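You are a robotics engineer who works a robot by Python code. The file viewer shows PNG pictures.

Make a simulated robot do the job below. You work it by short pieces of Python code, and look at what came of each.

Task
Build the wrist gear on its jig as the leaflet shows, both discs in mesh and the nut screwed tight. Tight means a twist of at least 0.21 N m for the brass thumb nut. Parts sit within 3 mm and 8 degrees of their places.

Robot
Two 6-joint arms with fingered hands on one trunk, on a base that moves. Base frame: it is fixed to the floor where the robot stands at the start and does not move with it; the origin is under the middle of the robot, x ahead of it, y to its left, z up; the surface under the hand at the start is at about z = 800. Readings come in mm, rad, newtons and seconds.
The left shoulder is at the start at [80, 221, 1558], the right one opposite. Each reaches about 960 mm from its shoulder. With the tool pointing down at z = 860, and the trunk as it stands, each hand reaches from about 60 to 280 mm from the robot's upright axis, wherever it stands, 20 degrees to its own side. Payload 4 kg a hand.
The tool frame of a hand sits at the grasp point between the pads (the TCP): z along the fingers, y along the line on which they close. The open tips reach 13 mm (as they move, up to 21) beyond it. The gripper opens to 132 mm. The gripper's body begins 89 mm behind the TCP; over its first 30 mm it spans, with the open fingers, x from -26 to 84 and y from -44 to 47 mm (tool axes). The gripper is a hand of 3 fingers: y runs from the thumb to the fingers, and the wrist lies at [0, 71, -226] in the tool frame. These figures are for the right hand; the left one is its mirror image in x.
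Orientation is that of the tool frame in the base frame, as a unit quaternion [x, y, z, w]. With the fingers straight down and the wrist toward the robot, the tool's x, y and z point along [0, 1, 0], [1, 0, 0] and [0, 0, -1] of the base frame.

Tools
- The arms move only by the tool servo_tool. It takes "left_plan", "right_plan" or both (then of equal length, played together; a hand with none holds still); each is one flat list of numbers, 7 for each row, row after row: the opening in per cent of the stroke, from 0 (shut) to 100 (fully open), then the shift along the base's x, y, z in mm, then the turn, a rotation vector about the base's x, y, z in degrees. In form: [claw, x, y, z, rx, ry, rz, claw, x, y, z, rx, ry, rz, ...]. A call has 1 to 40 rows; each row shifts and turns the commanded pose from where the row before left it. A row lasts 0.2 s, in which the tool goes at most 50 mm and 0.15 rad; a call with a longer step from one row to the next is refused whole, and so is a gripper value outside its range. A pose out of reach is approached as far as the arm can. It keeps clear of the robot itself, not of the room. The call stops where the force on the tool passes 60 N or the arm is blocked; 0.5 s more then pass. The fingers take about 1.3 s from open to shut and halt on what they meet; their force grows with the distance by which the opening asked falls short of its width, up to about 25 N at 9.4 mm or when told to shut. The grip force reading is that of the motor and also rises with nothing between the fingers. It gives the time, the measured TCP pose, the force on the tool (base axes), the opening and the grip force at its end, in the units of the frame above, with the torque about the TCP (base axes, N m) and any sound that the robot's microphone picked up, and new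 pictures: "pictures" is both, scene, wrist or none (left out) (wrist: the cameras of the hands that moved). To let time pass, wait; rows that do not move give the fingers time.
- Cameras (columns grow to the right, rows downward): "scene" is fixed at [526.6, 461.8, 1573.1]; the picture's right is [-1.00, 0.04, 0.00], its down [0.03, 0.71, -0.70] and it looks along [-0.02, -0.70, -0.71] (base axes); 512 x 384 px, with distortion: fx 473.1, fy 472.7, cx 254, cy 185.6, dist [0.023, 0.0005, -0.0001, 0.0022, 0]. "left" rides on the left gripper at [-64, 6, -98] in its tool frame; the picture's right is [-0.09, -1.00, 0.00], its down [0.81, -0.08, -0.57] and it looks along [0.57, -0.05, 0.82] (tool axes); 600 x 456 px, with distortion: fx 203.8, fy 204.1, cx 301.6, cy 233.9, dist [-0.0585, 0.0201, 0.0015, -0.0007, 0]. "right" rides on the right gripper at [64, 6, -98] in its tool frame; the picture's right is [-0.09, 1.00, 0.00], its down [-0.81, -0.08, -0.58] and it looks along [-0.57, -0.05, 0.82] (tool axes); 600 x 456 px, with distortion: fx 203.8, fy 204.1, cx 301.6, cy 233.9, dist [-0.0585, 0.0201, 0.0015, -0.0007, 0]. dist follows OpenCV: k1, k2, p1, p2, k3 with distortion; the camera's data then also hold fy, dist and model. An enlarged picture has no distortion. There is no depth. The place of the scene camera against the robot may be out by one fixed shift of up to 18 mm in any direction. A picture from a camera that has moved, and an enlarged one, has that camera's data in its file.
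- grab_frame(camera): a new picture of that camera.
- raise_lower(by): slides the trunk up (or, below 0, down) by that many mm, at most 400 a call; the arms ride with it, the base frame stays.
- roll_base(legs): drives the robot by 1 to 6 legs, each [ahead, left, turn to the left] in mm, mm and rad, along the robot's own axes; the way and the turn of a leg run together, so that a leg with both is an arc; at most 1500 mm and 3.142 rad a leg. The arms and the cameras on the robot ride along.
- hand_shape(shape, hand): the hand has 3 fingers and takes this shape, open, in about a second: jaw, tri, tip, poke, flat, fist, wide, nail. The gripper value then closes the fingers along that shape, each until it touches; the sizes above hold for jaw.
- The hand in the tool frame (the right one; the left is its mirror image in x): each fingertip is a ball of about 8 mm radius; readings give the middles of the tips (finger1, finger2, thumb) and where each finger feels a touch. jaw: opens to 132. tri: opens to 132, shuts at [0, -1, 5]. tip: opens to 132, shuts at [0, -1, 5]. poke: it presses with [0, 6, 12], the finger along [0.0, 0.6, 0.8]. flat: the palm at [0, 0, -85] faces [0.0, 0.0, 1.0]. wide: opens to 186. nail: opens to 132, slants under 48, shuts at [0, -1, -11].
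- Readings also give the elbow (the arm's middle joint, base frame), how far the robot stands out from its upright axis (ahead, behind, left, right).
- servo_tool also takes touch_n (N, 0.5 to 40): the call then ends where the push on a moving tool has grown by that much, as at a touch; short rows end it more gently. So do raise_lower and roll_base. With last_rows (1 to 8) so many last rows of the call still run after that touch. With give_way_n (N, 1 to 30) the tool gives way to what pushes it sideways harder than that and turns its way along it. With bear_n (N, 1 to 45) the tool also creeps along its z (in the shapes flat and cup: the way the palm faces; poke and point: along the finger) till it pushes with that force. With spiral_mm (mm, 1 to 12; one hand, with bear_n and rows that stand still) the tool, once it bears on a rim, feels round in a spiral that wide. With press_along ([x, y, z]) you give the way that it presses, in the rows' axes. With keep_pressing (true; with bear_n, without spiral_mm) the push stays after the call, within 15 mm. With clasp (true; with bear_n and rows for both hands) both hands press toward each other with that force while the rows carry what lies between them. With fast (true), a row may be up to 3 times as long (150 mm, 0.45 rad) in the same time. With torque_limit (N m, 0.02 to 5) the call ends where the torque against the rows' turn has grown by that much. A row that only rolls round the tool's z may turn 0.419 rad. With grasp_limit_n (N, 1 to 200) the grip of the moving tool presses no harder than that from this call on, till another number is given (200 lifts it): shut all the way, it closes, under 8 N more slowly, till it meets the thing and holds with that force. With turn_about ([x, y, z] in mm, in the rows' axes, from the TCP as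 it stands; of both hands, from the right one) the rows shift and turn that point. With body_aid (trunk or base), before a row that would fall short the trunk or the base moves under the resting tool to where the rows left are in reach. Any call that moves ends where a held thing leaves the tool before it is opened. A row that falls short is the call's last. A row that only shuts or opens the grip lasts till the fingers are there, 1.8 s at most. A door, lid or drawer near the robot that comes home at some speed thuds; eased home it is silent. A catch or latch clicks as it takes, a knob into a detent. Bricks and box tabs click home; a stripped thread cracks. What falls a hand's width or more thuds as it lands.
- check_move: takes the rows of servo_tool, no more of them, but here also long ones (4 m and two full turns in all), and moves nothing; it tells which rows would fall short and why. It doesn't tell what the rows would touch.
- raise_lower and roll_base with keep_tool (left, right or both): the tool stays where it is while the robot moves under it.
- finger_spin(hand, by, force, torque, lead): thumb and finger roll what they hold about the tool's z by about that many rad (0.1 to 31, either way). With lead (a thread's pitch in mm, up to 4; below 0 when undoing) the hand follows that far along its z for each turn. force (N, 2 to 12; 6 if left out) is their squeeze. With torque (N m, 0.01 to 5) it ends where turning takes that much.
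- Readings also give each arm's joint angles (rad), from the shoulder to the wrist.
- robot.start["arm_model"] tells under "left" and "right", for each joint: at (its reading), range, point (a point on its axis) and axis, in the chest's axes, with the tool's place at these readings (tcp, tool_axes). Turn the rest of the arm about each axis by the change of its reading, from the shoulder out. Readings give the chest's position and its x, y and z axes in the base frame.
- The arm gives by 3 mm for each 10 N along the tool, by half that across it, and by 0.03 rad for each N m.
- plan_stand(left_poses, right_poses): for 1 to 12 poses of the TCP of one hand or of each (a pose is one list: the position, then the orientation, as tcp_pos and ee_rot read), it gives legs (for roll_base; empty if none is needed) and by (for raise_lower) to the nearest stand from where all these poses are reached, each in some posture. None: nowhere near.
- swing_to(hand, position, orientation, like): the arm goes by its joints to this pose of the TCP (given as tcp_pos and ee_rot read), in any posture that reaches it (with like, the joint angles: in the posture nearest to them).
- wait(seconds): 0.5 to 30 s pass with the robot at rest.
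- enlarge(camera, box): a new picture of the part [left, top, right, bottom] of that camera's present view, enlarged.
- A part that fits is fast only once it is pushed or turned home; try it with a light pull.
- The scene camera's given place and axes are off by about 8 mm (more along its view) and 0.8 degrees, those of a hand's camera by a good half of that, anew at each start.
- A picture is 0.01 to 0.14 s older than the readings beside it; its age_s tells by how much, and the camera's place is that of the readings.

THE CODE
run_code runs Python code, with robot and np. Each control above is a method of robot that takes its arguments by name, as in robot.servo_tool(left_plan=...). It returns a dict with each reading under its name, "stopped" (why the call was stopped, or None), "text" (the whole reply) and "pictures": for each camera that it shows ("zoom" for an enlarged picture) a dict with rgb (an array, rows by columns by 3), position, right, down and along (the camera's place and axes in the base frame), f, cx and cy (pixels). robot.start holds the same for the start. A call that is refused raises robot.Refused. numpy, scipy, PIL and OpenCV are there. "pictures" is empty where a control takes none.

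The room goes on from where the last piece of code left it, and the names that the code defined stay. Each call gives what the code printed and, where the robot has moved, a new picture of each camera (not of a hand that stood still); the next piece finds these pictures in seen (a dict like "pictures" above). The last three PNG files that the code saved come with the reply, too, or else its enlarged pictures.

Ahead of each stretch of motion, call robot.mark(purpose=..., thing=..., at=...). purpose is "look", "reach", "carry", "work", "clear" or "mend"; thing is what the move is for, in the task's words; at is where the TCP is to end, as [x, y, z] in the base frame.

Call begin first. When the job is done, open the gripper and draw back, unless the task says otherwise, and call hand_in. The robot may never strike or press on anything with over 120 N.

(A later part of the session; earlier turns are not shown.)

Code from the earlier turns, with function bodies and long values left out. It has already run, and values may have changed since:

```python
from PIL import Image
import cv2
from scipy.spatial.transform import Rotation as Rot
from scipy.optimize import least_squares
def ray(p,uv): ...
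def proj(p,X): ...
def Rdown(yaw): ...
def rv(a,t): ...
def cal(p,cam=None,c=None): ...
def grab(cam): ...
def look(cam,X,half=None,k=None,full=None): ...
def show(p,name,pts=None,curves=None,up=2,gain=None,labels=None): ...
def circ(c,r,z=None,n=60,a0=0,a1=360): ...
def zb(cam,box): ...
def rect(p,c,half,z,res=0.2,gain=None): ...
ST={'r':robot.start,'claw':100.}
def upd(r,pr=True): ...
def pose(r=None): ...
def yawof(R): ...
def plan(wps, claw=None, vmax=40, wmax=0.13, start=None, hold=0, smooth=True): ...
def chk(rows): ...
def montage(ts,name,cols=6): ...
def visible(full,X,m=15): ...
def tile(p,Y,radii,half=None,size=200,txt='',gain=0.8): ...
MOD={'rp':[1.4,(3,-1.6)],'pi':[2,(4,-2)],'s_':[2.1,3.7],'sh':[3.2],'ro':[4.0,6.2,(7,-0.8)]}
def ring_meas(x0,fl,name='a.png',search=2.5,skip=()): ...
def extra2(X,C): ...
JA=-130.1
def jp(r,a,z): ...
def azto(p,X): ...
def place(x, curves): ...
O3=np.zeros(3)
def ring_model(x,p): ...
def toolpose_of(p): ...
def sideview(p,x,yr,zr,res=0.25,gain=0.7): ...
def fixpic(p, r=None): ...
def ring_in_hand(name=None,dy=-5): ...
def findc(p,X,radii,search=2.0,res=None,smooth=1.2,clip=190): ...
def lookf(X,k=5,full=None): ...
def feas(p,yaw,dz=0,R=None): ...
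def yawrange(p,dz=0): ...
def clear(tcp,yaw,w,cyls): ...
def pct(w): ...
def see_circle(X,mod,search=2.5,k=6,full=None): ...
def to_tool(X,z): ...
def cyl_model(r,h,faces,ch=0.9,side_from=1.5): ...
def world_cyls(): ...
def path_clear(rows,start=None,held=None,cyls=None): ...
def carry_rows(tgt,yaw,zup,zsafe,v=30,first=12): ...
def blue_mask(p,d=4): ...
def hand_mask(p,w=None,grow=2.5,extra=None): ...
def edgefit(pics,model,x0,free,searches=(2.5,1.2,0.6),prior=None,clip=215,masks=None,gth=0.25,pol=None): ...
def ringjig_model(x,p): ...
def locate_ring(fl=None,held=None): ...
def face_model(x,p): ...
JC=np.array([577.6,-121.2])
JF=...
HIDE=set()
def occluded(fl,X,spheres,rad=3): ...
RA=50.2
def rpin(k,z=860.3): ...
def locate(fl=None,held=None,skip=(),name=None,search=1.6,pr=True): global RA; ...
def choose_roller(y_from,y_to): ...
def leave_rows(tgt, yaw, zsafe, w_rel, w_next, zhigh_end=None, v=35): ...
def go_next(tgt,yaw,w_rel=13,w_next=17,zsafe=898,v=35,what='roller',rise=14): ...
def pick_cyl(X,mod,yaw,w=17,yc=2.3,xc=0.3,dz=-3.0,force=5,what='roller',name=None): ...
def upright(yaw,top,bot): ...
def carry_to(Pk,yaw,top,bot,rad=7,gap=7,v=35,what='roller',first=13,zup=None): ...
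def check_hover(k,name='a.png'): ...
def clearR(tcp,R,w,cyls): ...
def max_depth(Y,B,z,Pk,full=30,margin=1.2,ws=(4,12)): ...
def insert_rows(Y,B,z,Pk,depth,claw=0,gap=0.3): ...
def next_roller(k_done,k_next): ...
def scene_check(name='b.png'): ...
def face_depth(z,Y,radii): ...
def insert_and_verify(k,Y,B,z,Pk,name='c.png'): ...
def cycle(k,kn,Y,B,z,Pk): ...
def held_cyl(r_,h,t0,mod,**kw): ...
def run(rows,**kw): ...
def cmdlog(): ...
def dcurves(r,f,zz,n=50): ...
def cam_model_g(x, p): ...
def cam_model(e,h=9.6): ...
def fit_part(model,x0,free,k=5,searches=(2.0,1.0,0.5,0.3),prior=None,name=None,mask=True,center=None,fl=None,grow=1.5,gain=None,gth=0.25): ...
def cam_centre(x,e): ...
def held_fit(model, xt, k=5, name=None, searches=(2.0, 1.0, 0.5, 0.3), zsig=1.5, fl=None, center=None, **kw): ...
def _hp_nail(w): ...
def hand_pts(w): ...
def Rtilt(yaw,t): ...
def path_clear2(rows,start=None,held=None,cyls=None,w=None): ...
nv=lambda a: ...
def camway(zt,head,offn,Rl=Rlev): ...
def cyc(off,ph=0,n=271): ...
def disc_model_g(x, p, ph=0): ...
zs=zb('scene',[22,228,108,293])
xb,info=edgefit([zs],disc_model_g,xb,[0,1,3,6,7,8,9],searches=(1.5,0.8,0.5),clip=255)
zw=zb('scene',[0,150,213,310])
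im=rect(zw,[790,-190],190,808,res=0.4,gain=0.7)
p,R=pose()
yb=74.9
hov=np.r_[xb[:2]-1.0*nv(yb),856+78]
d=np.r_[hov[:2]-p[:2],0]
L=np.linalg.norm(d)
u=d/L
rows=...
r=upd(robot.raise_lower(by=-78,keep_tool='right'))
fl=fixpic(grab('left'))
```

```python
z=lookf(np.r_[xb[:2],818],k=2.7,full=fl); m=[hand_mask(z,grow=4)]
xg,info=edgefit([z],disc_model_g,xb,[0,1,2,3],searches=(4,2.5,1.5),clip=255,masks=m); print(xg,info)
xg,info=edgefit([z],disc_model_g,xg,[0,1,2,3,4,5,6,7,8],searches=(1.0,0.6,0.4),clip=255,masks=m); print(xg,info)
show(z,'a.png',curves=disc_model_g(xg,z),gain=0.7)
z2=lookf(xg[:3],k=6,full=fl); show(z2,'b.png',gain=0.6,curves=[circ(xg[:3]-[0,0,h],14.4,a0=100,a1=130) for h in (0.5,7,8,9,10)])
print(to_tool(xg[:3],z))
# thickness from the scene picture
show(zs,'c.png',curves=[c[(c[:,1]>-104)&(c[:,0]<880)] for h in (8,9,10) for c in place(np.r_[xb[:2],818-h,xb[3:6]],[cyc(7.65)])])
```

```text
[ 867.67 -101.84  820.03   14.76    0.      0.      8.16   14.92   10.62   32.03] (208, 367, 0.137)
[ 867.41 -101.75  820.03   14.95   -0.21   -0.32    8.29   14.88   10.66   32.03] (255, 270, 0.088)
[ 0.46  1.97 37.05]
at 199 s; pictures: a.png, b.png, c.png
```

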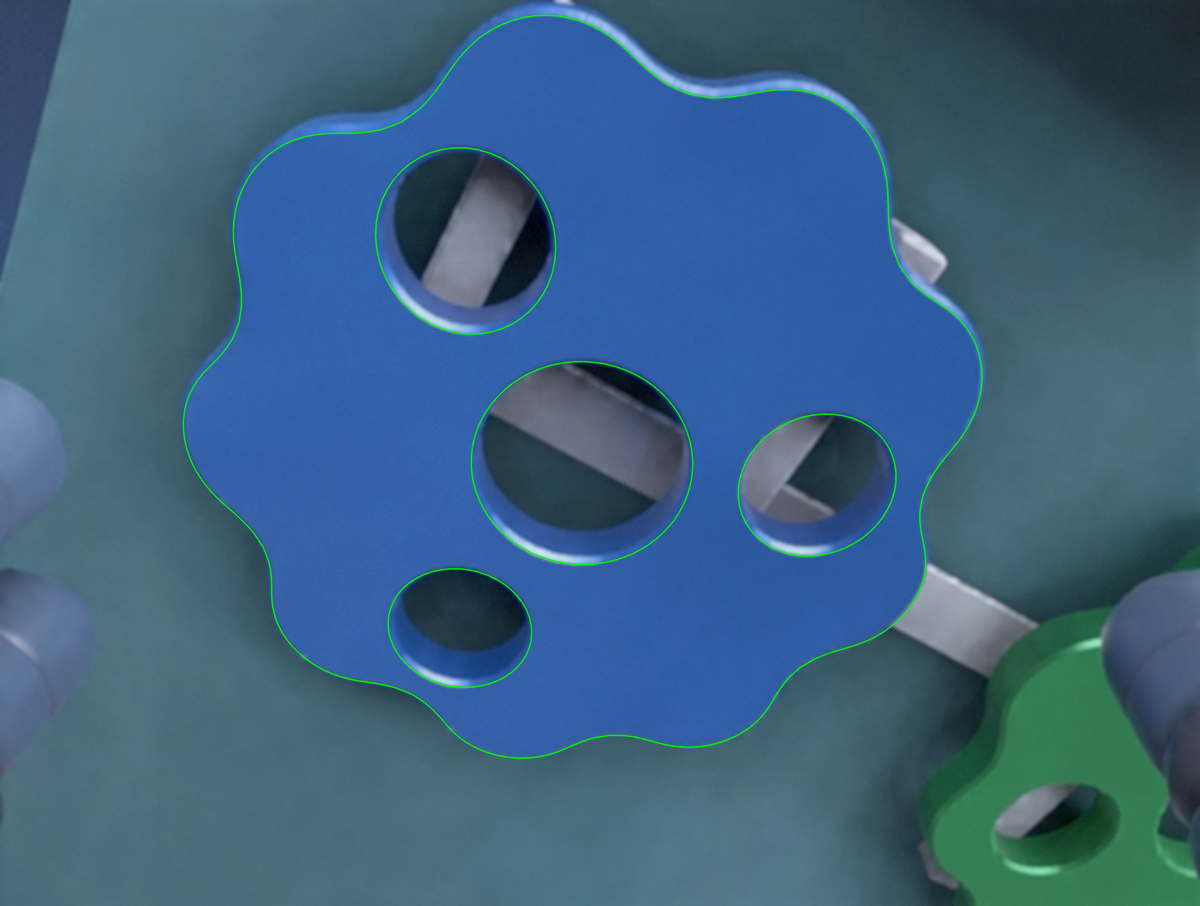

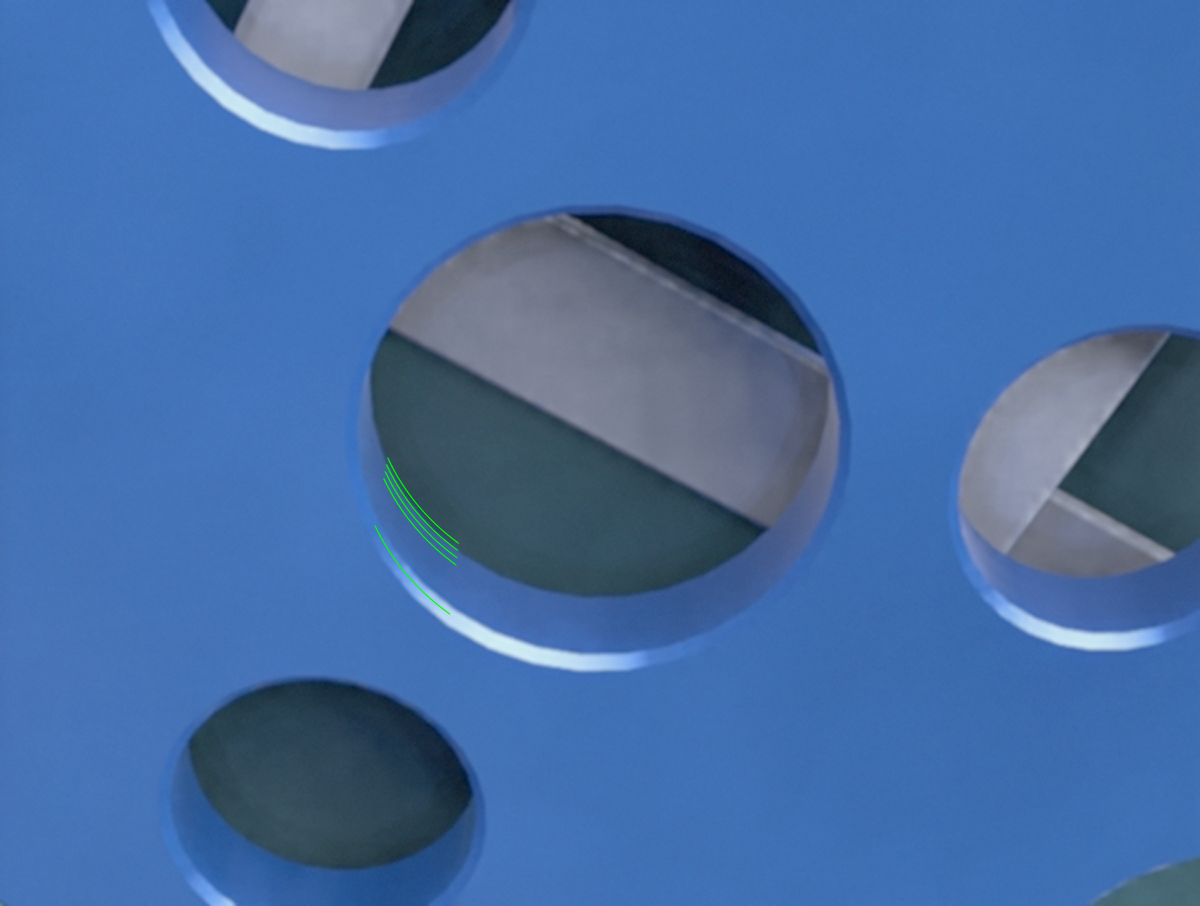

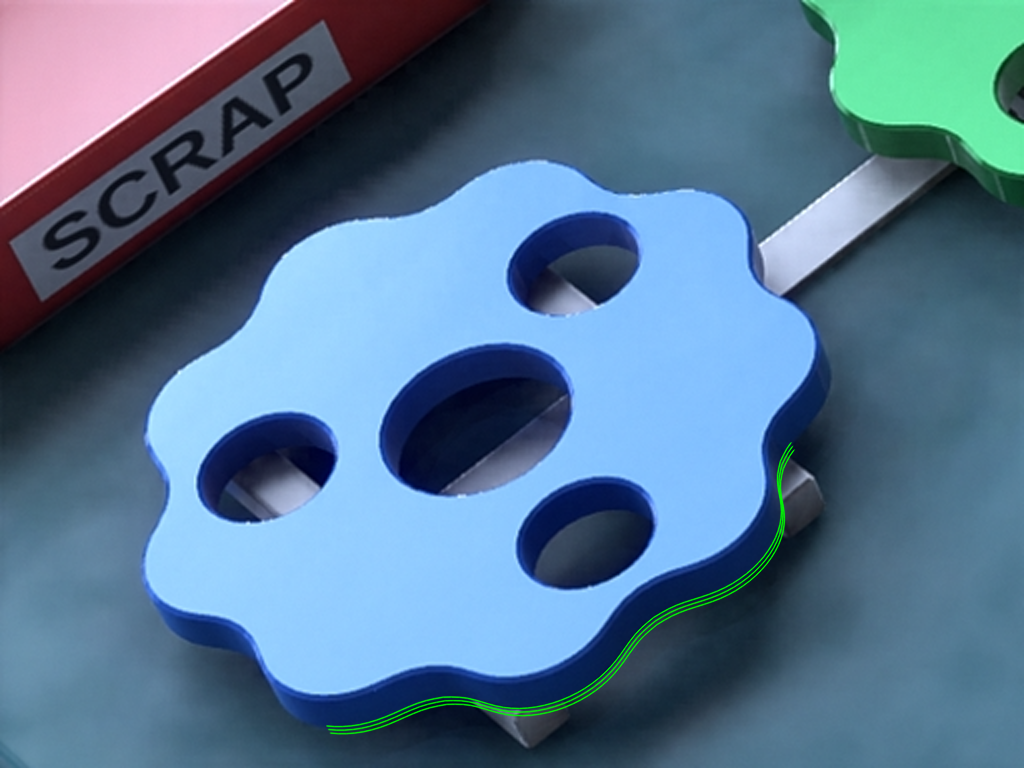

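```python
pt,Rt=toolpose_of(z); yb=xg[3]+60
tg=np.r_[xg[:2]+1.5*nv(yb),818.2]
rows=plan([(np.r_[tg[:2],838],yb,pct(112),14),(tg,yb,pct(108),9)],start=(pt,Rt),hold=2,smooth=False)
robot.mark(purpose='reach',thing='blue disc',at=[float(v) for v in tg])
r=run(np.vstack([rows,[[pct(80),0,0,0,0,0,0]]]),grasp_limit_n=12); print(r['left_fingertips'])
fl=fixpic(grab('left'))
DP=[8.25,14.9,10.64,32.03]
def disc_model(ph): return lambda x,p: disc_model_g(np.r_[x[:6],DP],p,ph)
bdisc=disc_model(0)
xd,info,z=fit_part(bdisc,xg[:6],range(6),k=1.9,fl=fl,name='a.png',grow=3,searches=(2.5,1.2,0.6,0.4),gain=0.7); print(xd,info,to_tool(xd[:3],z))
```

```text
t 202.0 stop None p [869.4 -99.1 817.9] yaw 74.9 tilt [0.13 0.1 ] F [0.3, -0.3, 0.9] T [-0.01, 0.0, -0.01] open 91.3 g 12.2
    {'left_mean force': [0.06, 0.03, -0.12], 'left_touch': [[-8.2, 50.4, 4.4], [8.8, 50.8, 5.2], [-0.4, -47.2, 4.2]], 'right_mean force': [-0.06, -0.05, -0.07], "left joints allow a turn about the tool's z of": [0.698, -1.222]}
[[-11.6, 54.6, 4.6], [11.8, 56.1, 4.7], [0.2, -53.8, 4.0]]
[868.17 -99.85 819.28  15.07  -0.    -0.42] (241, 258, 0.078) [ 0.75 -1.16 -1.79]
at 202 s; pictures: scene, left, a.png
```

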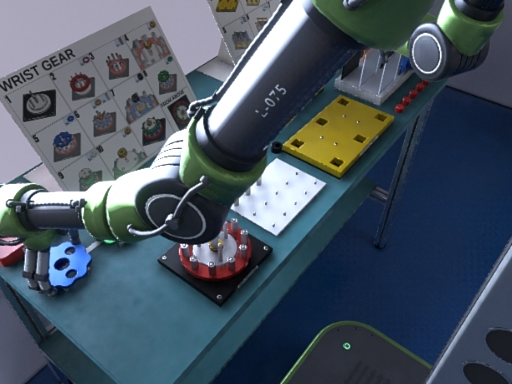

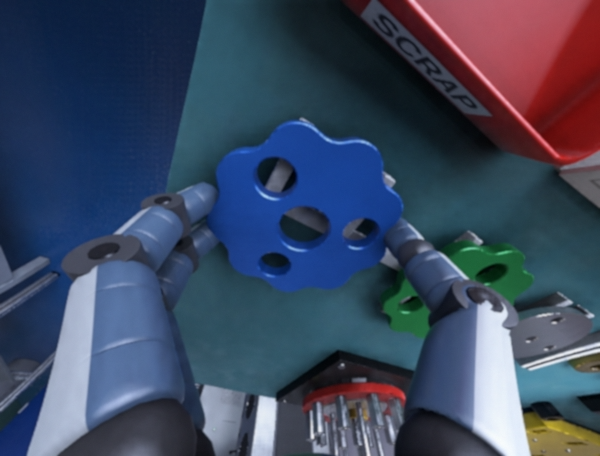

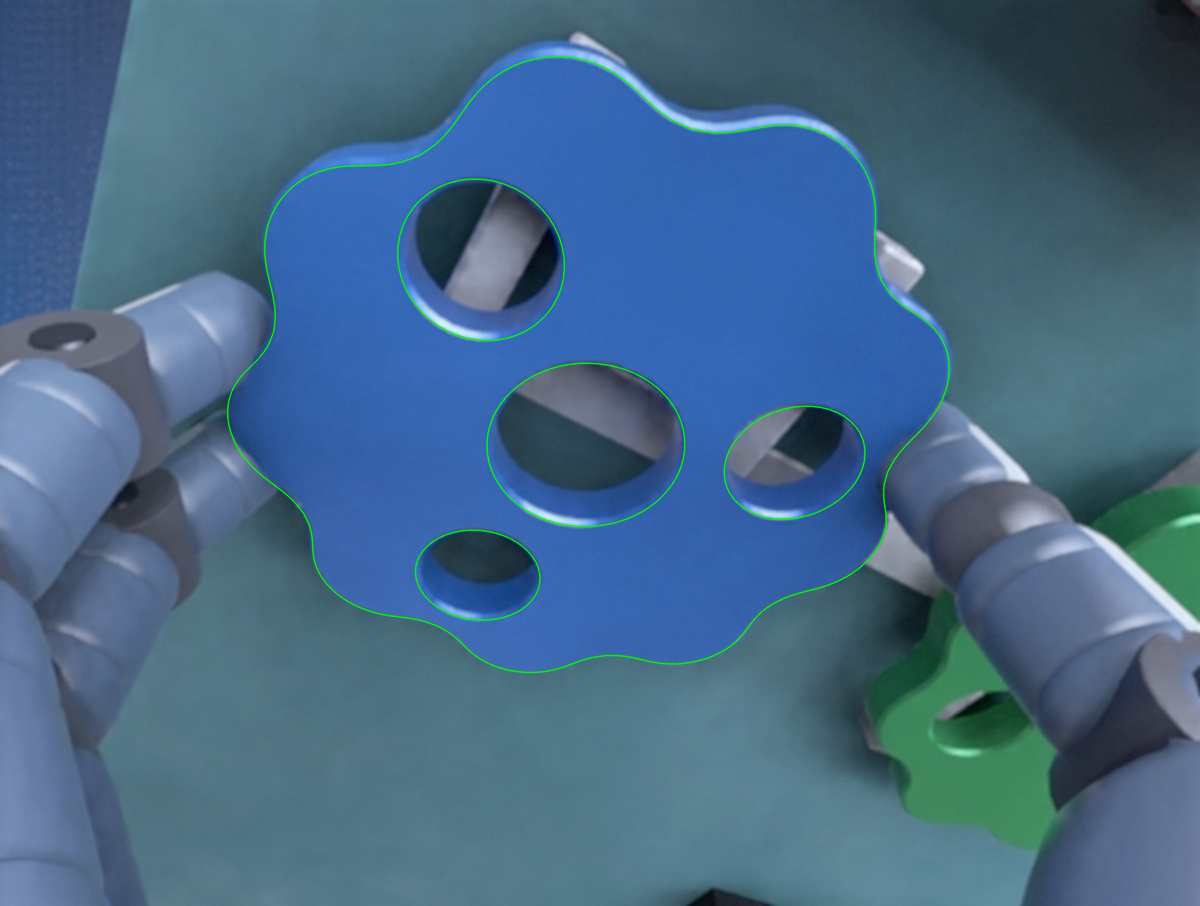

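```python
pt,Rt=toolpose_of(z); dt=np.r_[to_tool(xd[:3],z),xd[3]-yawof(Rt)]; print(dt)
y1=(JA+120)-dt[3]; R1=Rdown(y1)
tg=np.r_[JC+[0,1]+3*nv(JA),907]-R1@dt[:3]
d=np.r_[tg[:2]-pt[:2],0]; L=np.linalg.norm(d); u=d/L
rows=plan([(pt+[0,0,14],None,None,8),(pt+u*8+[0,0,40],None,None,22),(np.r_[(pt+u*70)[:2],892],y1+18,None,34),(np.r_[(pt+u*150)[:2],910],y1+8,None,36),(np.r_[(tg-u*14)[:2],909],R1,None,34),(tg,R1,None,12)],start=(pt,Rt),hold=2)
print(len(rows),path_clear2(rows,start=(pt,Rt),held=(0,-1,9.5,53.5)),tg); chk(rows)
robot.mark(purpose='carry',thing='blue disc',at=[float(tg[0]),float(tg[1]),873.0])
r=run(rows); print(r['left_fingertips'])
fl=fixpic(grab('left'))
xd,dt,z=held_fit(bdisc,dt,k=1.9,name='a.png',fl=fl,grow=3,gain=0.7)
```

```text
[  0.75  -1.16  -1.79 -59.91]
16 [175. 175. 171. 157. 129. 102.  73.  50.  36.  21.   9.   9.   6.   5.   5.   5.] [ 576.99 -122.09  905.21]
every row is in reach
left fingertips at the last pose, as now bent (base frame): [[619.0, -91.0, 900.0], [602.0, -74.0, 900.0], [540.0, -165.0, 901.0]]
t 205.3 stop None p [ 576.3 -123.7  906.9] yaw 49.9 tilt [-0.07  0.15] F [0.0, 0.4, -1.0] T [0.07, -0.02, 0.03] open 91.2 g 11.8
    {'left_mean force': [0.0, -0.18, -1.6], 'left_touch': [[-7.9, 49.4, 4.9], [9.0, 51.0, 4.9], [0.3, -48.0, 3.6]], 'right_mean force': [-0.35, 0.06, 0.26], "left joints allow a turn about the tool's z of": [0.524, -1.222]}
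[[-11.6, 54.6, 4.6], [11.8, 56.1, 4.7], [0.2, -53.8, 4.0]]
held [ 575.12 -124.5   907.71   -9.93   -0.26   -0.27] (282, 302, 0.102) tool [  0.91  -1.03  -1.26 -59.76]
at 205 s; pictures: scene, left, a.png
```

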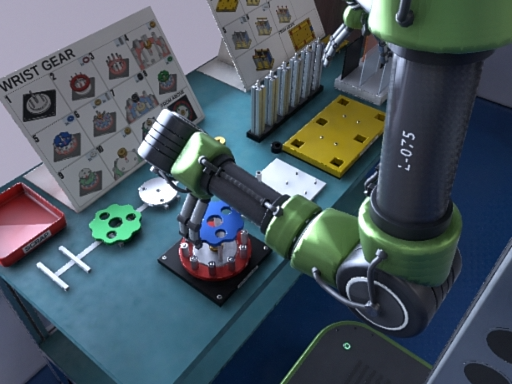

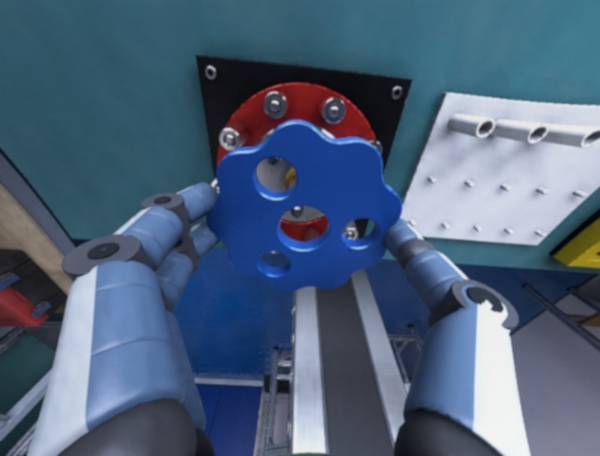

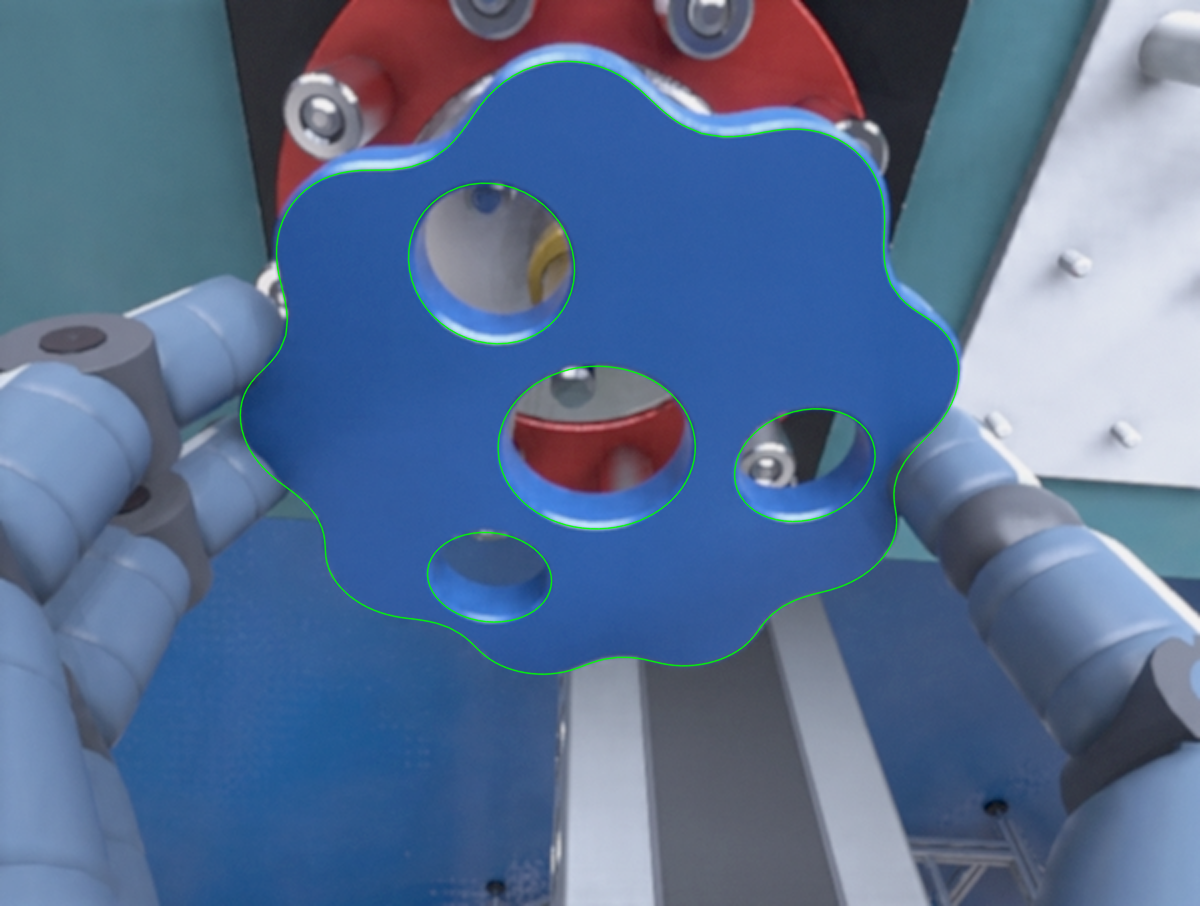

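```python
from matplotlib.path import Path as MPath
```

```text
Traceback (most recent call last):
  File "code108", line 2, in <module>
    from matplotlib.path import Path as MPath
ModuleNotFoundError: No module named 'matplotlib'
at 205 s; pictures: none, as the robot has not moved
```

```python
def plate_mask(p,x,outer,holes,th,grow=0):
    pc=cal(p); H,W=p['rgb'].shape[:2]; M=np.zeros((H,W),np.uint8)
    for dz in np.linspace(0,-th,5):
        m=np.zeros((H,W),np.uint8); cs=place(x,[c+[0,0,dz] for c in [outer]+holes])
        cv2.fillPoly(m,[np.round(proj(pc,cs[0])).astype(np.int32)],1)
        for c in cs[1:]: cv2.fillPoly(m,[np.round(proj(pc,c)).astype(np.int32)],0)
        M|=m
    if grow: M=cv2.dilate(M,np.ones((2*grow+1,2*grow+1),np.uint8))
    return M>0
DH=[circ(O3,14.4,0)]+[circ(np.r_[32*nv(120*k),0],10.1,0) for k in range(3)]
def disc_mask(p,x,ph=0,grow=0): return plate_mask(p,x,cyc(7.6,ph),DH,9,grow)
def locate2(fl,M,name=None,search=1.6,pr=True,o0=np.zeros(3),minvis=0.8,extraF=(),fitRA=True):
    global RA
    pt,Rt=toolpose_of(fl); M=M|hand_mask(fl,grow=1.5); pc=cal(fl); Cc=pc['position']
    F=[(k,v,MOD[k[:2]],0) for k,v in JF.items() if k not in HIDE]+[('r%d'%k,rpin(k),MOD['ro'],1) for k in range(10)]+list(extraF)
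    ob=[];ts=[]
    for k,X,mod,onring in F:
        el=np.degrees(np.arctan2(Cc[2]-X[2],np.linalg.norm(Cc[:2]-X[:2])))
        if el<33 or not visible(fl,X,14): continue
        rr=max(m if np.isscalar(m) else m[0] for m in mod)
        q=np.round(proj(pc,circ(X+o0,rr*0.85,n=24))).astype(int); vis=1-M[q[:,1].clip(0,455),q[:,0].clip(0,599)].mean()
        if vis<minvis: continue
        z=lookf(X,k=6,full=fl); Y,uv,sc=findc(z,X+o0,mod,search=search,clip=215)
        if name: ts.append(tile(z,Y,mod,half=8.5,size=130,txt='%s %.2f'%(k,sc)))
        if sc>0.45: ob.append((k,X,ray(cal(z),uv)[0],onring,sc,0.3 if onring else 0.18))
    def f(x):
        e=[]
        for k,X,d,onring,sc,s in ob:
            Xn=X.copy()
            if onring: Xn[:2]=JC+rv([0,0,1],np.radians(x[3]))[:2,:2]@(X[:2]-JC)
            e.append(np.cross(Xn+x[:3]-Cc,d)/s)
        return np.r_[np.ravel(e),x[:3]/[1.5,1.5,0.8],x[3]/0.5]
    r=least_squares(f,np.zeros(4),loss='soft_l1',f_scale=1.5); x=r.x
    e=np.linalg.norm(f(x)[:-4].reshape(-1,3),axis=1)*[o[5] for o in ob]
    if sum(o[3] for o in ob)>=2 and fitRA: RA+=x[3]
    if pr: print('locate off',x[:3],'RA %.2f'%RA,[o[0] for o in ob],'res',e.round(1))
    if name and ts: montage(ts,name,9)
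    locate2.ob=ob
    return x[:3]
o=locate2(fl,disc_mask(fl,xd),name='b.png',search=2.5)
print('disc rel. target',xd[:2]-(JC+o[:2]+3*nv(JA)),xd[3]-(JA+120))
```

```text
locate off [ 0.08 -0.69 -0.14] RA 50.19 ['shaft', 's_top', 's_left', 'r7', 'r8', 'r9'] res [0.2 0.1 0.3 0.1 0.3 0.5]
disc rel. target [-0.63 -0.32] 0.17254197394838933
at 205 s; pictures: b.png
```

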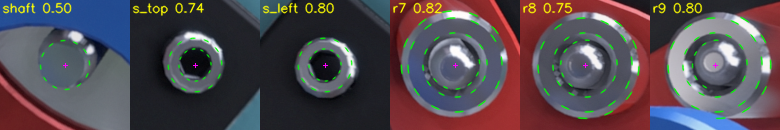

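```python
pt,Rt=toolpose_of(fl); d=JC+o[:2]+3*nv(JA)-xd[:2]
Rl=Rot.from_rotvec([-xd[4],-xd[5],-(xd[3]-(JA+120))],degrees=True).as_matrix()
rows=plan([(pt+np.r_[d,-10],Rl@Rt,None,5),(np.r_[pt[:2]+d,877],Rl@Rt,None,5)],start=(pt,Rt),hold=2,smooth=False)
r=run(rows,touch_n=3)
fl=fixpic(grab('left'))
xd,dt,z=held_fit(bdisc,dt,k=1.7,name='a.png',fl=fl,grow=3,gain=0.7)
o=locate2(fl,disc_mask(fl,xd),name='b.png',search=2.0,minvis=0.6)
print('disc rel. target',xd[:2]-(JC+o[:2]+3*nv(JA)),xd[3]-(JA+120))
z3=look('scene',np.r_[JC,860],k=4.8); show(z3,'c.png')
```

```text
t 207.8 stop None p [ 577.3 -124.   877.8] yaw 49.8 tilt [-0.68  0.13] F [-0.2, 1.0, -0.4] T [0.0, 0.03, 0.03] open 91.2 g 12.5
    {'left_mean force': [0.29, -0.25, -1.87], 'left_touch': [[-8.0, 49.5, 4.9], [9.1, 50.5, 4.8], [0.3, -48.2, 4.1]], 'right_mean force': [0.0, 0.15, -0.18], "left joints allow a turn about the tool's z of": [0.698, -1.222]}
held [ 575.29 -123.97  878.57  -10.     -0.11    0.22] (280, 308, 0.11) tool [  0.89  -0.98  -1.3  -59.8 ]
locate off [0.08 0.51 0.15] RA 50.13 ['pinB', 'pinA', 's_top', 's_left', 'r6', 'r7', 'r8', 'r9'] res [0.1 0.3 0.2 0.2 0.2 0.2 0.5 0.4]
disc rel. target [-0.46 -0.99] 0.09604478515973369
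at 208 s; pictures: scene, left, a.png, b.png, c.png
```

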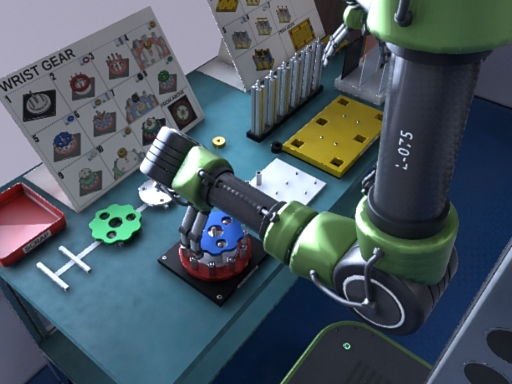

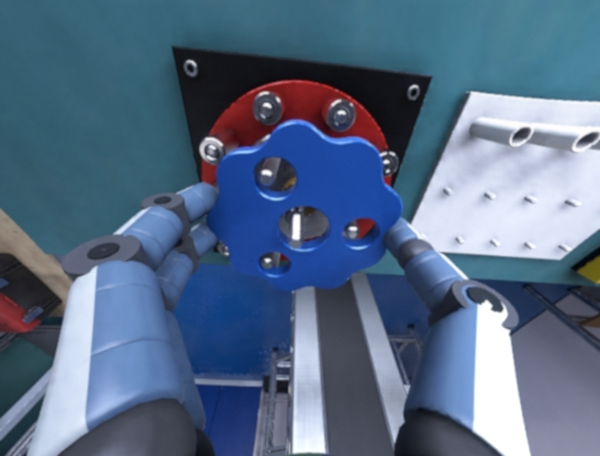

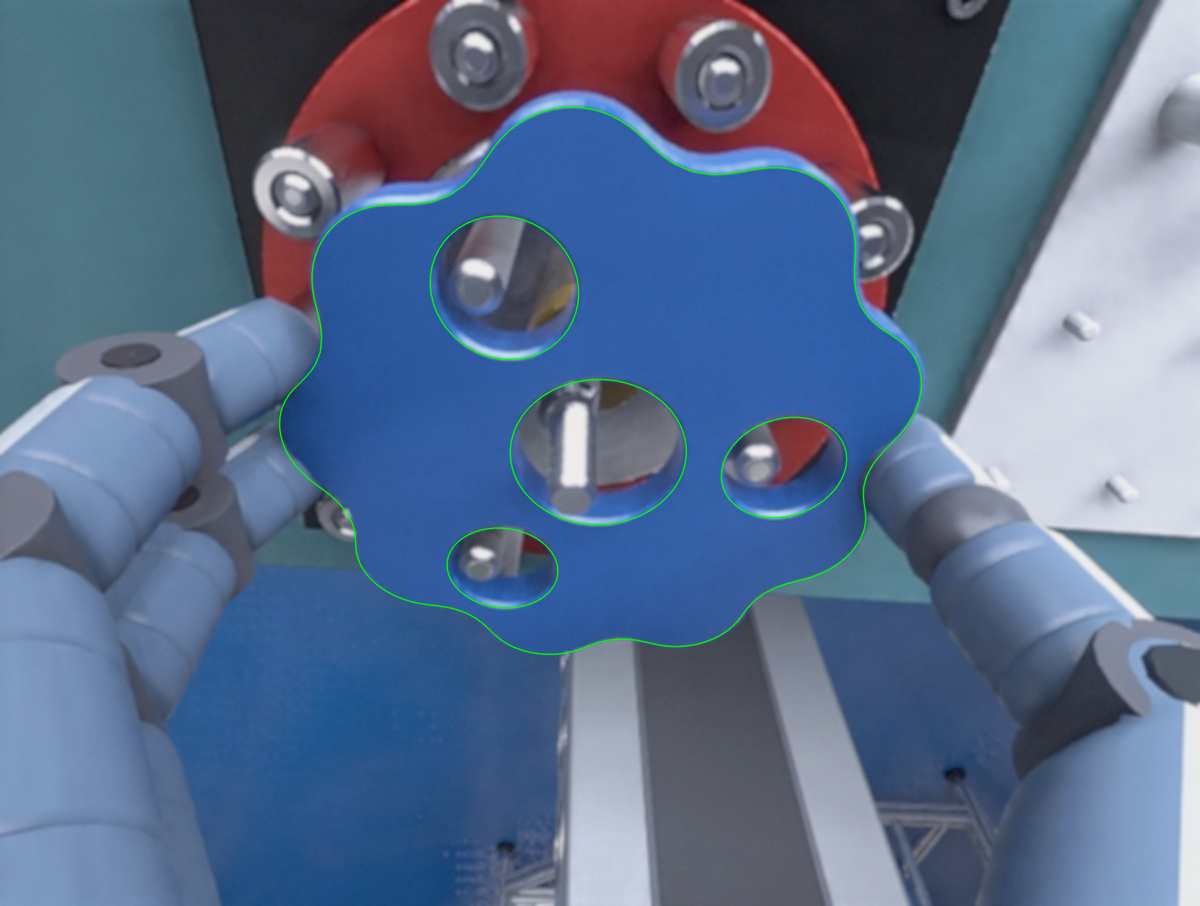

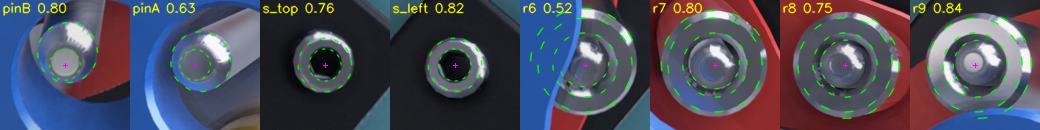

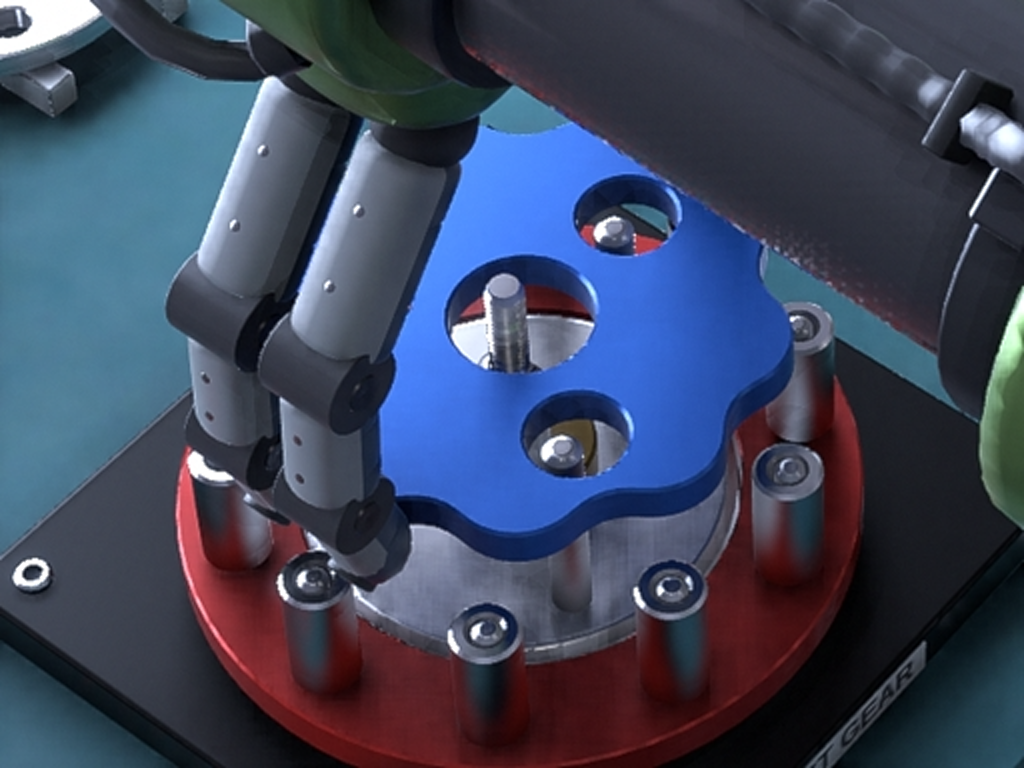

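```python
pt,Rt=toolpose_of(fl); d=JC+o[:2]+3*nv(JA)-xd[:2]; c=ST['claw']
rows=[[c,d[0],d[1],-2.5,0.1,-0.2,0],[c,0,0,-2,0,0,0],[c,0,0,-1.5,0,0,0],[c,0,0,-1,0,0,0],[c,0,0,-1,0,0,0],[c,0,0,-0.7,0,0,0],[c,0,0,0,0,0,0],[c,0,0,0,0,0,0]]
r=run(rows,touch_n=2)
fl=fixpic(grab('left'))
xd,dt,z=held_fit(bdisc,dt,k=1.7,name='a.png',fl=fl,grow=3,gain=0.7)
o=locate2(fl,disc_mask(fl,xd),name='b.png',search=2.0,minvis=0.6)
print('disc rel. target',xd[:2]-(JC+o[:2]+3*nv(JA)),xd[3]-(JA+120))
z3=look('scene',np.r_[JC,860],k=4.8); show(z3,'c.png')
```

```text
t 209.3 stop stopped in row 5 (left hand): the force on the tool changed by as much as was asked; the commanded pose now lies on the row's line, as far along as the tool got p [ 577.2 -122.   872.8] yaw 49.8 tilt [-0.14  0.29] F [-0.1, -0.2, -0.8] T [-0.03, 0.01, 0.04] open 91.2 g 12.5
    {'left_touch': [[-8.7, 50.0, 4.8], [8.6, 51.3, 6.9], [0.4, -48.7, 4.0]], "left joints allow a turn about the tool's z of": [0.698, -1.222], 'stopped in row 5 (left hand)': "the force on the tool changed by as much as was asked; the commanded pose now lies on the row's line, as far along as the tool got"}
held [ 575.76 -121.64  873.35   -9.93   -0.12   -0.33] (272, 297, 0.116) tool [  0.91  -0.85  -1.25 -59.69]
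locate off [-0.2   1.1  -0.11] RA 50.11 ['pinA', 's_top', 's_left', 'r6', 'r7', 'r8', 'r9'] res [0.2 0.3 0.2 0.2 0.1 0.4 0.5]
disc rel. target [0.29 0.75] 0.17112925115586997
at 209 s; pictures: scene, left, a.png, b.png, c.png
```

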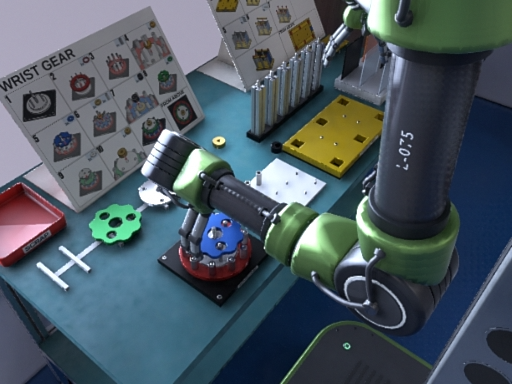

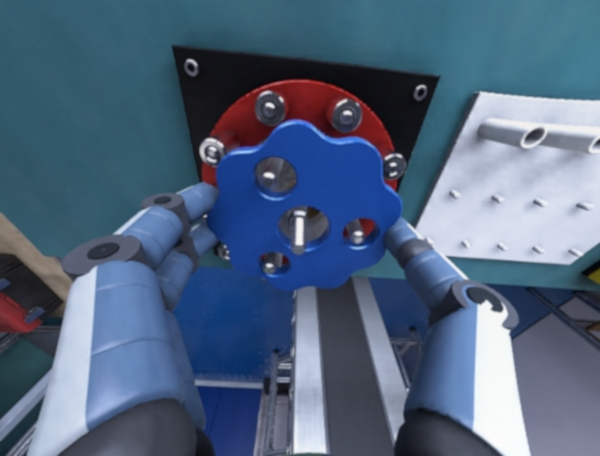

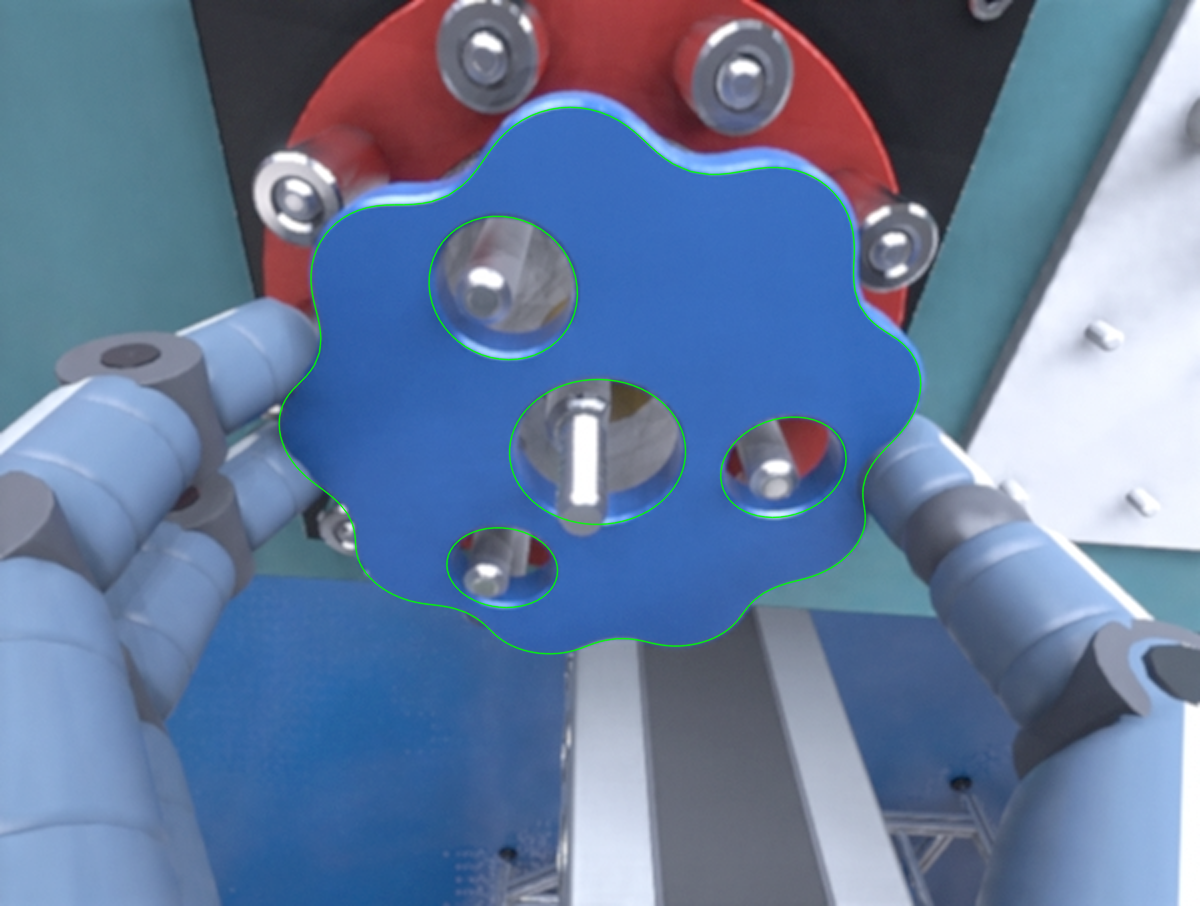

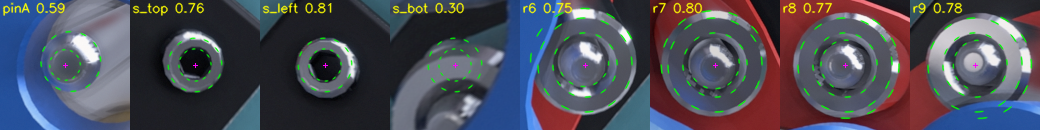

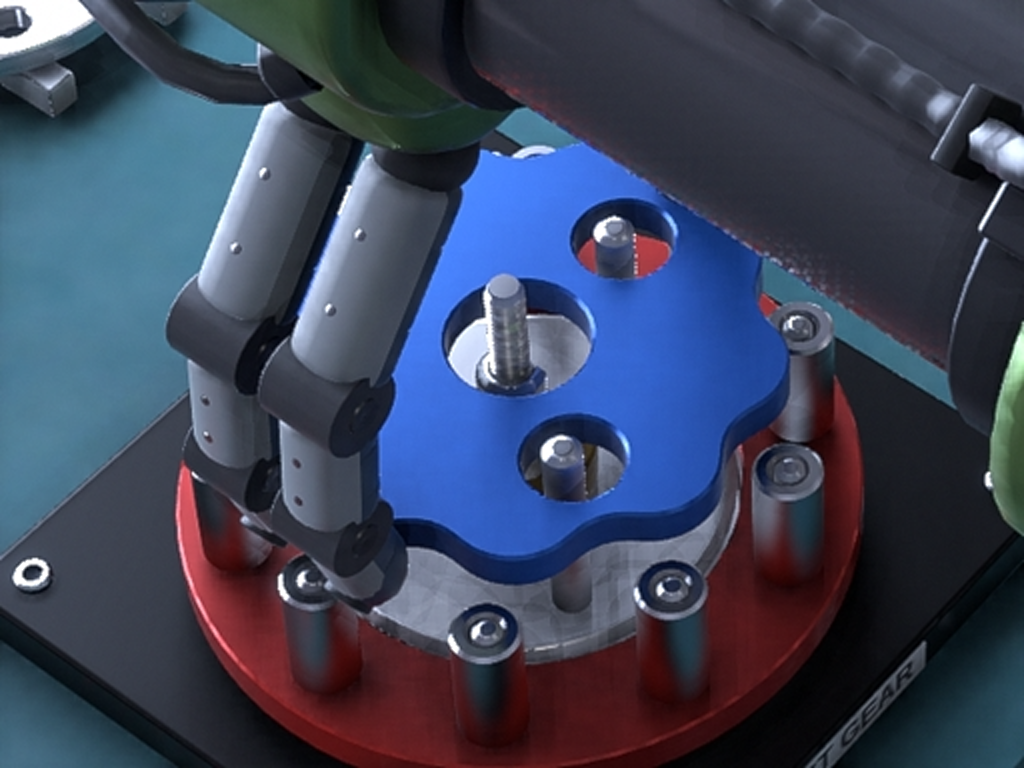

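```python
def roller_gaps(xd,o,ph=0,ob=None):
    prof=place(np.r_[xd[:4],0,0],[cyc(7.6,ph,n=1500)])[0][:,:2]; out=[]
    Cc=cal(fl)['position']; meas={}
    for k,X,d,onring,sc,s in (ob or []):
        if onring: meas[int(k[1:])]=(Cc+d*(X[2]+o[2]-Cc[2])/d[2])[:2]
    for k in range(10):
        P=rpin(k)[:2]+o[:2]; g=np.linalg.norm(prof-P,axis=1).min()-7
        gm=np.linalg.norm(prof-meas[k],axis=1).min()-7 if k in meas else np.nan
        out.append((g,gm))
    return np.array(out).T
print(roller_gaps(xd,o,ob=locate2.ob))
# scene view of near rollers against the disc
zs2=look('scene',np.r_[JC,860],k=6)
xs,info=edgefit([zs2],bdisc,np.r_[xd[:2]-o[:2],xd[2]-o[2],xd[3:6]],[0,1,3],searches=(2.5,1.2,0.6,0.4),clip=255); print('scene disc',xs,info)
for k in range(10):
    Y,uv,sc=findc(zs2,rpin(k),MOD['ro'],search=2.5,clip=255); print(k,(Y-rpin(k))[:2],'%.2f'%sc)
for k in ('pinB','pinC','shaft'):
    Y,uv,sc=findc(zs2,JF[k],MOD[k[:2]],search=2.5,clip=255); print(k,(Y-JF[k])[:2],'%.2f'%sc)
print('target',JC+3*nv(JA))
```

```text
[[-0.16 -0.21 -0.11  0.17  0.67  1.34  1.19  0.73  0.33  0.03]
 [  nan   nan   nan   nan   nan   nan  1.16  0.86  0.23 -0.38]]
scene disc [ 575.4  -122.31  873.46   -9.92   -0.12   -0.33] (224, 253, 0.101)
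0 [-0.98  1.23] 0.53
1 [-0.32  1.02] 0.79
2 [-0.4   0.84] 0.75
3 [-0.26  1.39] 0.71
4 [-0.92  1.47] 0.55
5 [2.18 1.92] 0.19
6 [-0.8   1.07] 0.22
7 [-1.3  -1.95] 0.21
8 [-2.04 -0.63] 0.23
9 [-2.53 -2.43] 0.21
pinB [-0.45  0.36] 0.67
pinC [-0.34  0.31] 0.65
shaft [-0.27  0.67] 0.73
target [ 575.67 -123.49]
at 209 s; pictures: 902_zoom.png
```

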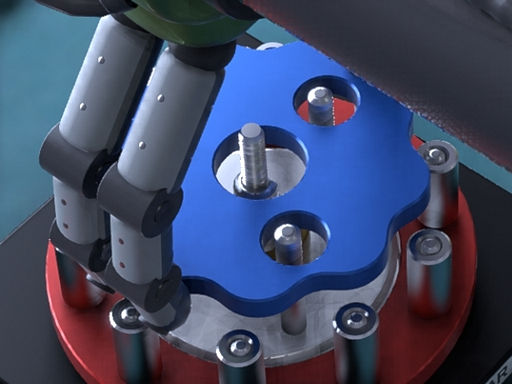

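```python
c=ST['claw']; p,R=pose()
r=run([[c,-0.2,-0.45,0.2,0,0,-0.05],[c,0,0,0,0,0,0]])
fl=fixpic(grab('left')); xd,dt,z=held_fit(bdisc,dt,k=1.7,fl=fl,grow=3); o=locate2(fl,disc_mask(fl,xd),search=2.0,minvis=0.6)
e=xd[:2]-(JC+o[:2]+3*nv(JA)); print('rel',e,xd[3]-(JA+120),roller_gaps(xd,o,ob=locate2.ob))
if np.linalg.norm(e)<1.0:
    robot.mark(purpose='clear',thing='blue disc',at=[float(v) for v in p])
    r=run([[pct(102),0,0,0,0,0,0]]); print(r['text'][-300:] if 'sound' in r['text'] else '')
    fl=fixpic(grab('left')); z2=lookf(np.r_[JC,845],k=2,full=fl); show(z2,'a.png')
    z3=look('scene',np.r_[JC,850],k=4.8); show(z3,'c.png')
```

```text
t 209.7 stop None p [ 576.3 -122.   871.1] yaw 49.8 tilt [-0.18  0.19] F [0.1, 0.2, -1.0] T [0.01, 0.0, -0.02] open 91.2 g 12.2
    {'left_touch': [[-7.8, 50.1, 5.5], [10.1, 50.9, 4.8], [0.4, -47.9, 4.2]], "left joints allow a turn about the tool's z of": [0.698, -1.222]}
held [ 574.57 -122.72  872.9    -9.89   -0.22   -0.28] (285, 306, 0.116) tool [  0.92  -0.85  -1.22 -59.67]
locate off [-0.73  0.18 -0.63] RA 50.10 ['pinA', 's_top', 's_left', 'r6', 'r7', 'r8', 'r9'] res [0.2 0.  0.1 0.2 0.1 0.4 0.6]
rel [-0.37  0.59] 0.20869253099466079 [[ 0.39  0.14 -0.04 -0.1   0.09  0.75  1.29  1.21  0.97  0.69]
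 [  nan   nan   nan   nan   nan   nan  1.19  1.24  0.78  0.19]]
t 210.8 stop None p [ 576.8 -122.1  870.6] yaw 49.8 tilt [-0.18  0.19] F [-0.8, 0.6, 0.4] T [0.0, -0.01, -0.01] open 103.6 g 0.1
    {'left_mean force': [-0.12, 0.09, 0.0], 'right_mean force': [-0.09, 0.02, -0.1], "left joints allow a turn about the tool's z of": [0.698, -1.222]}
at 211 s; pictures: scene, left, a.png, c.png
```

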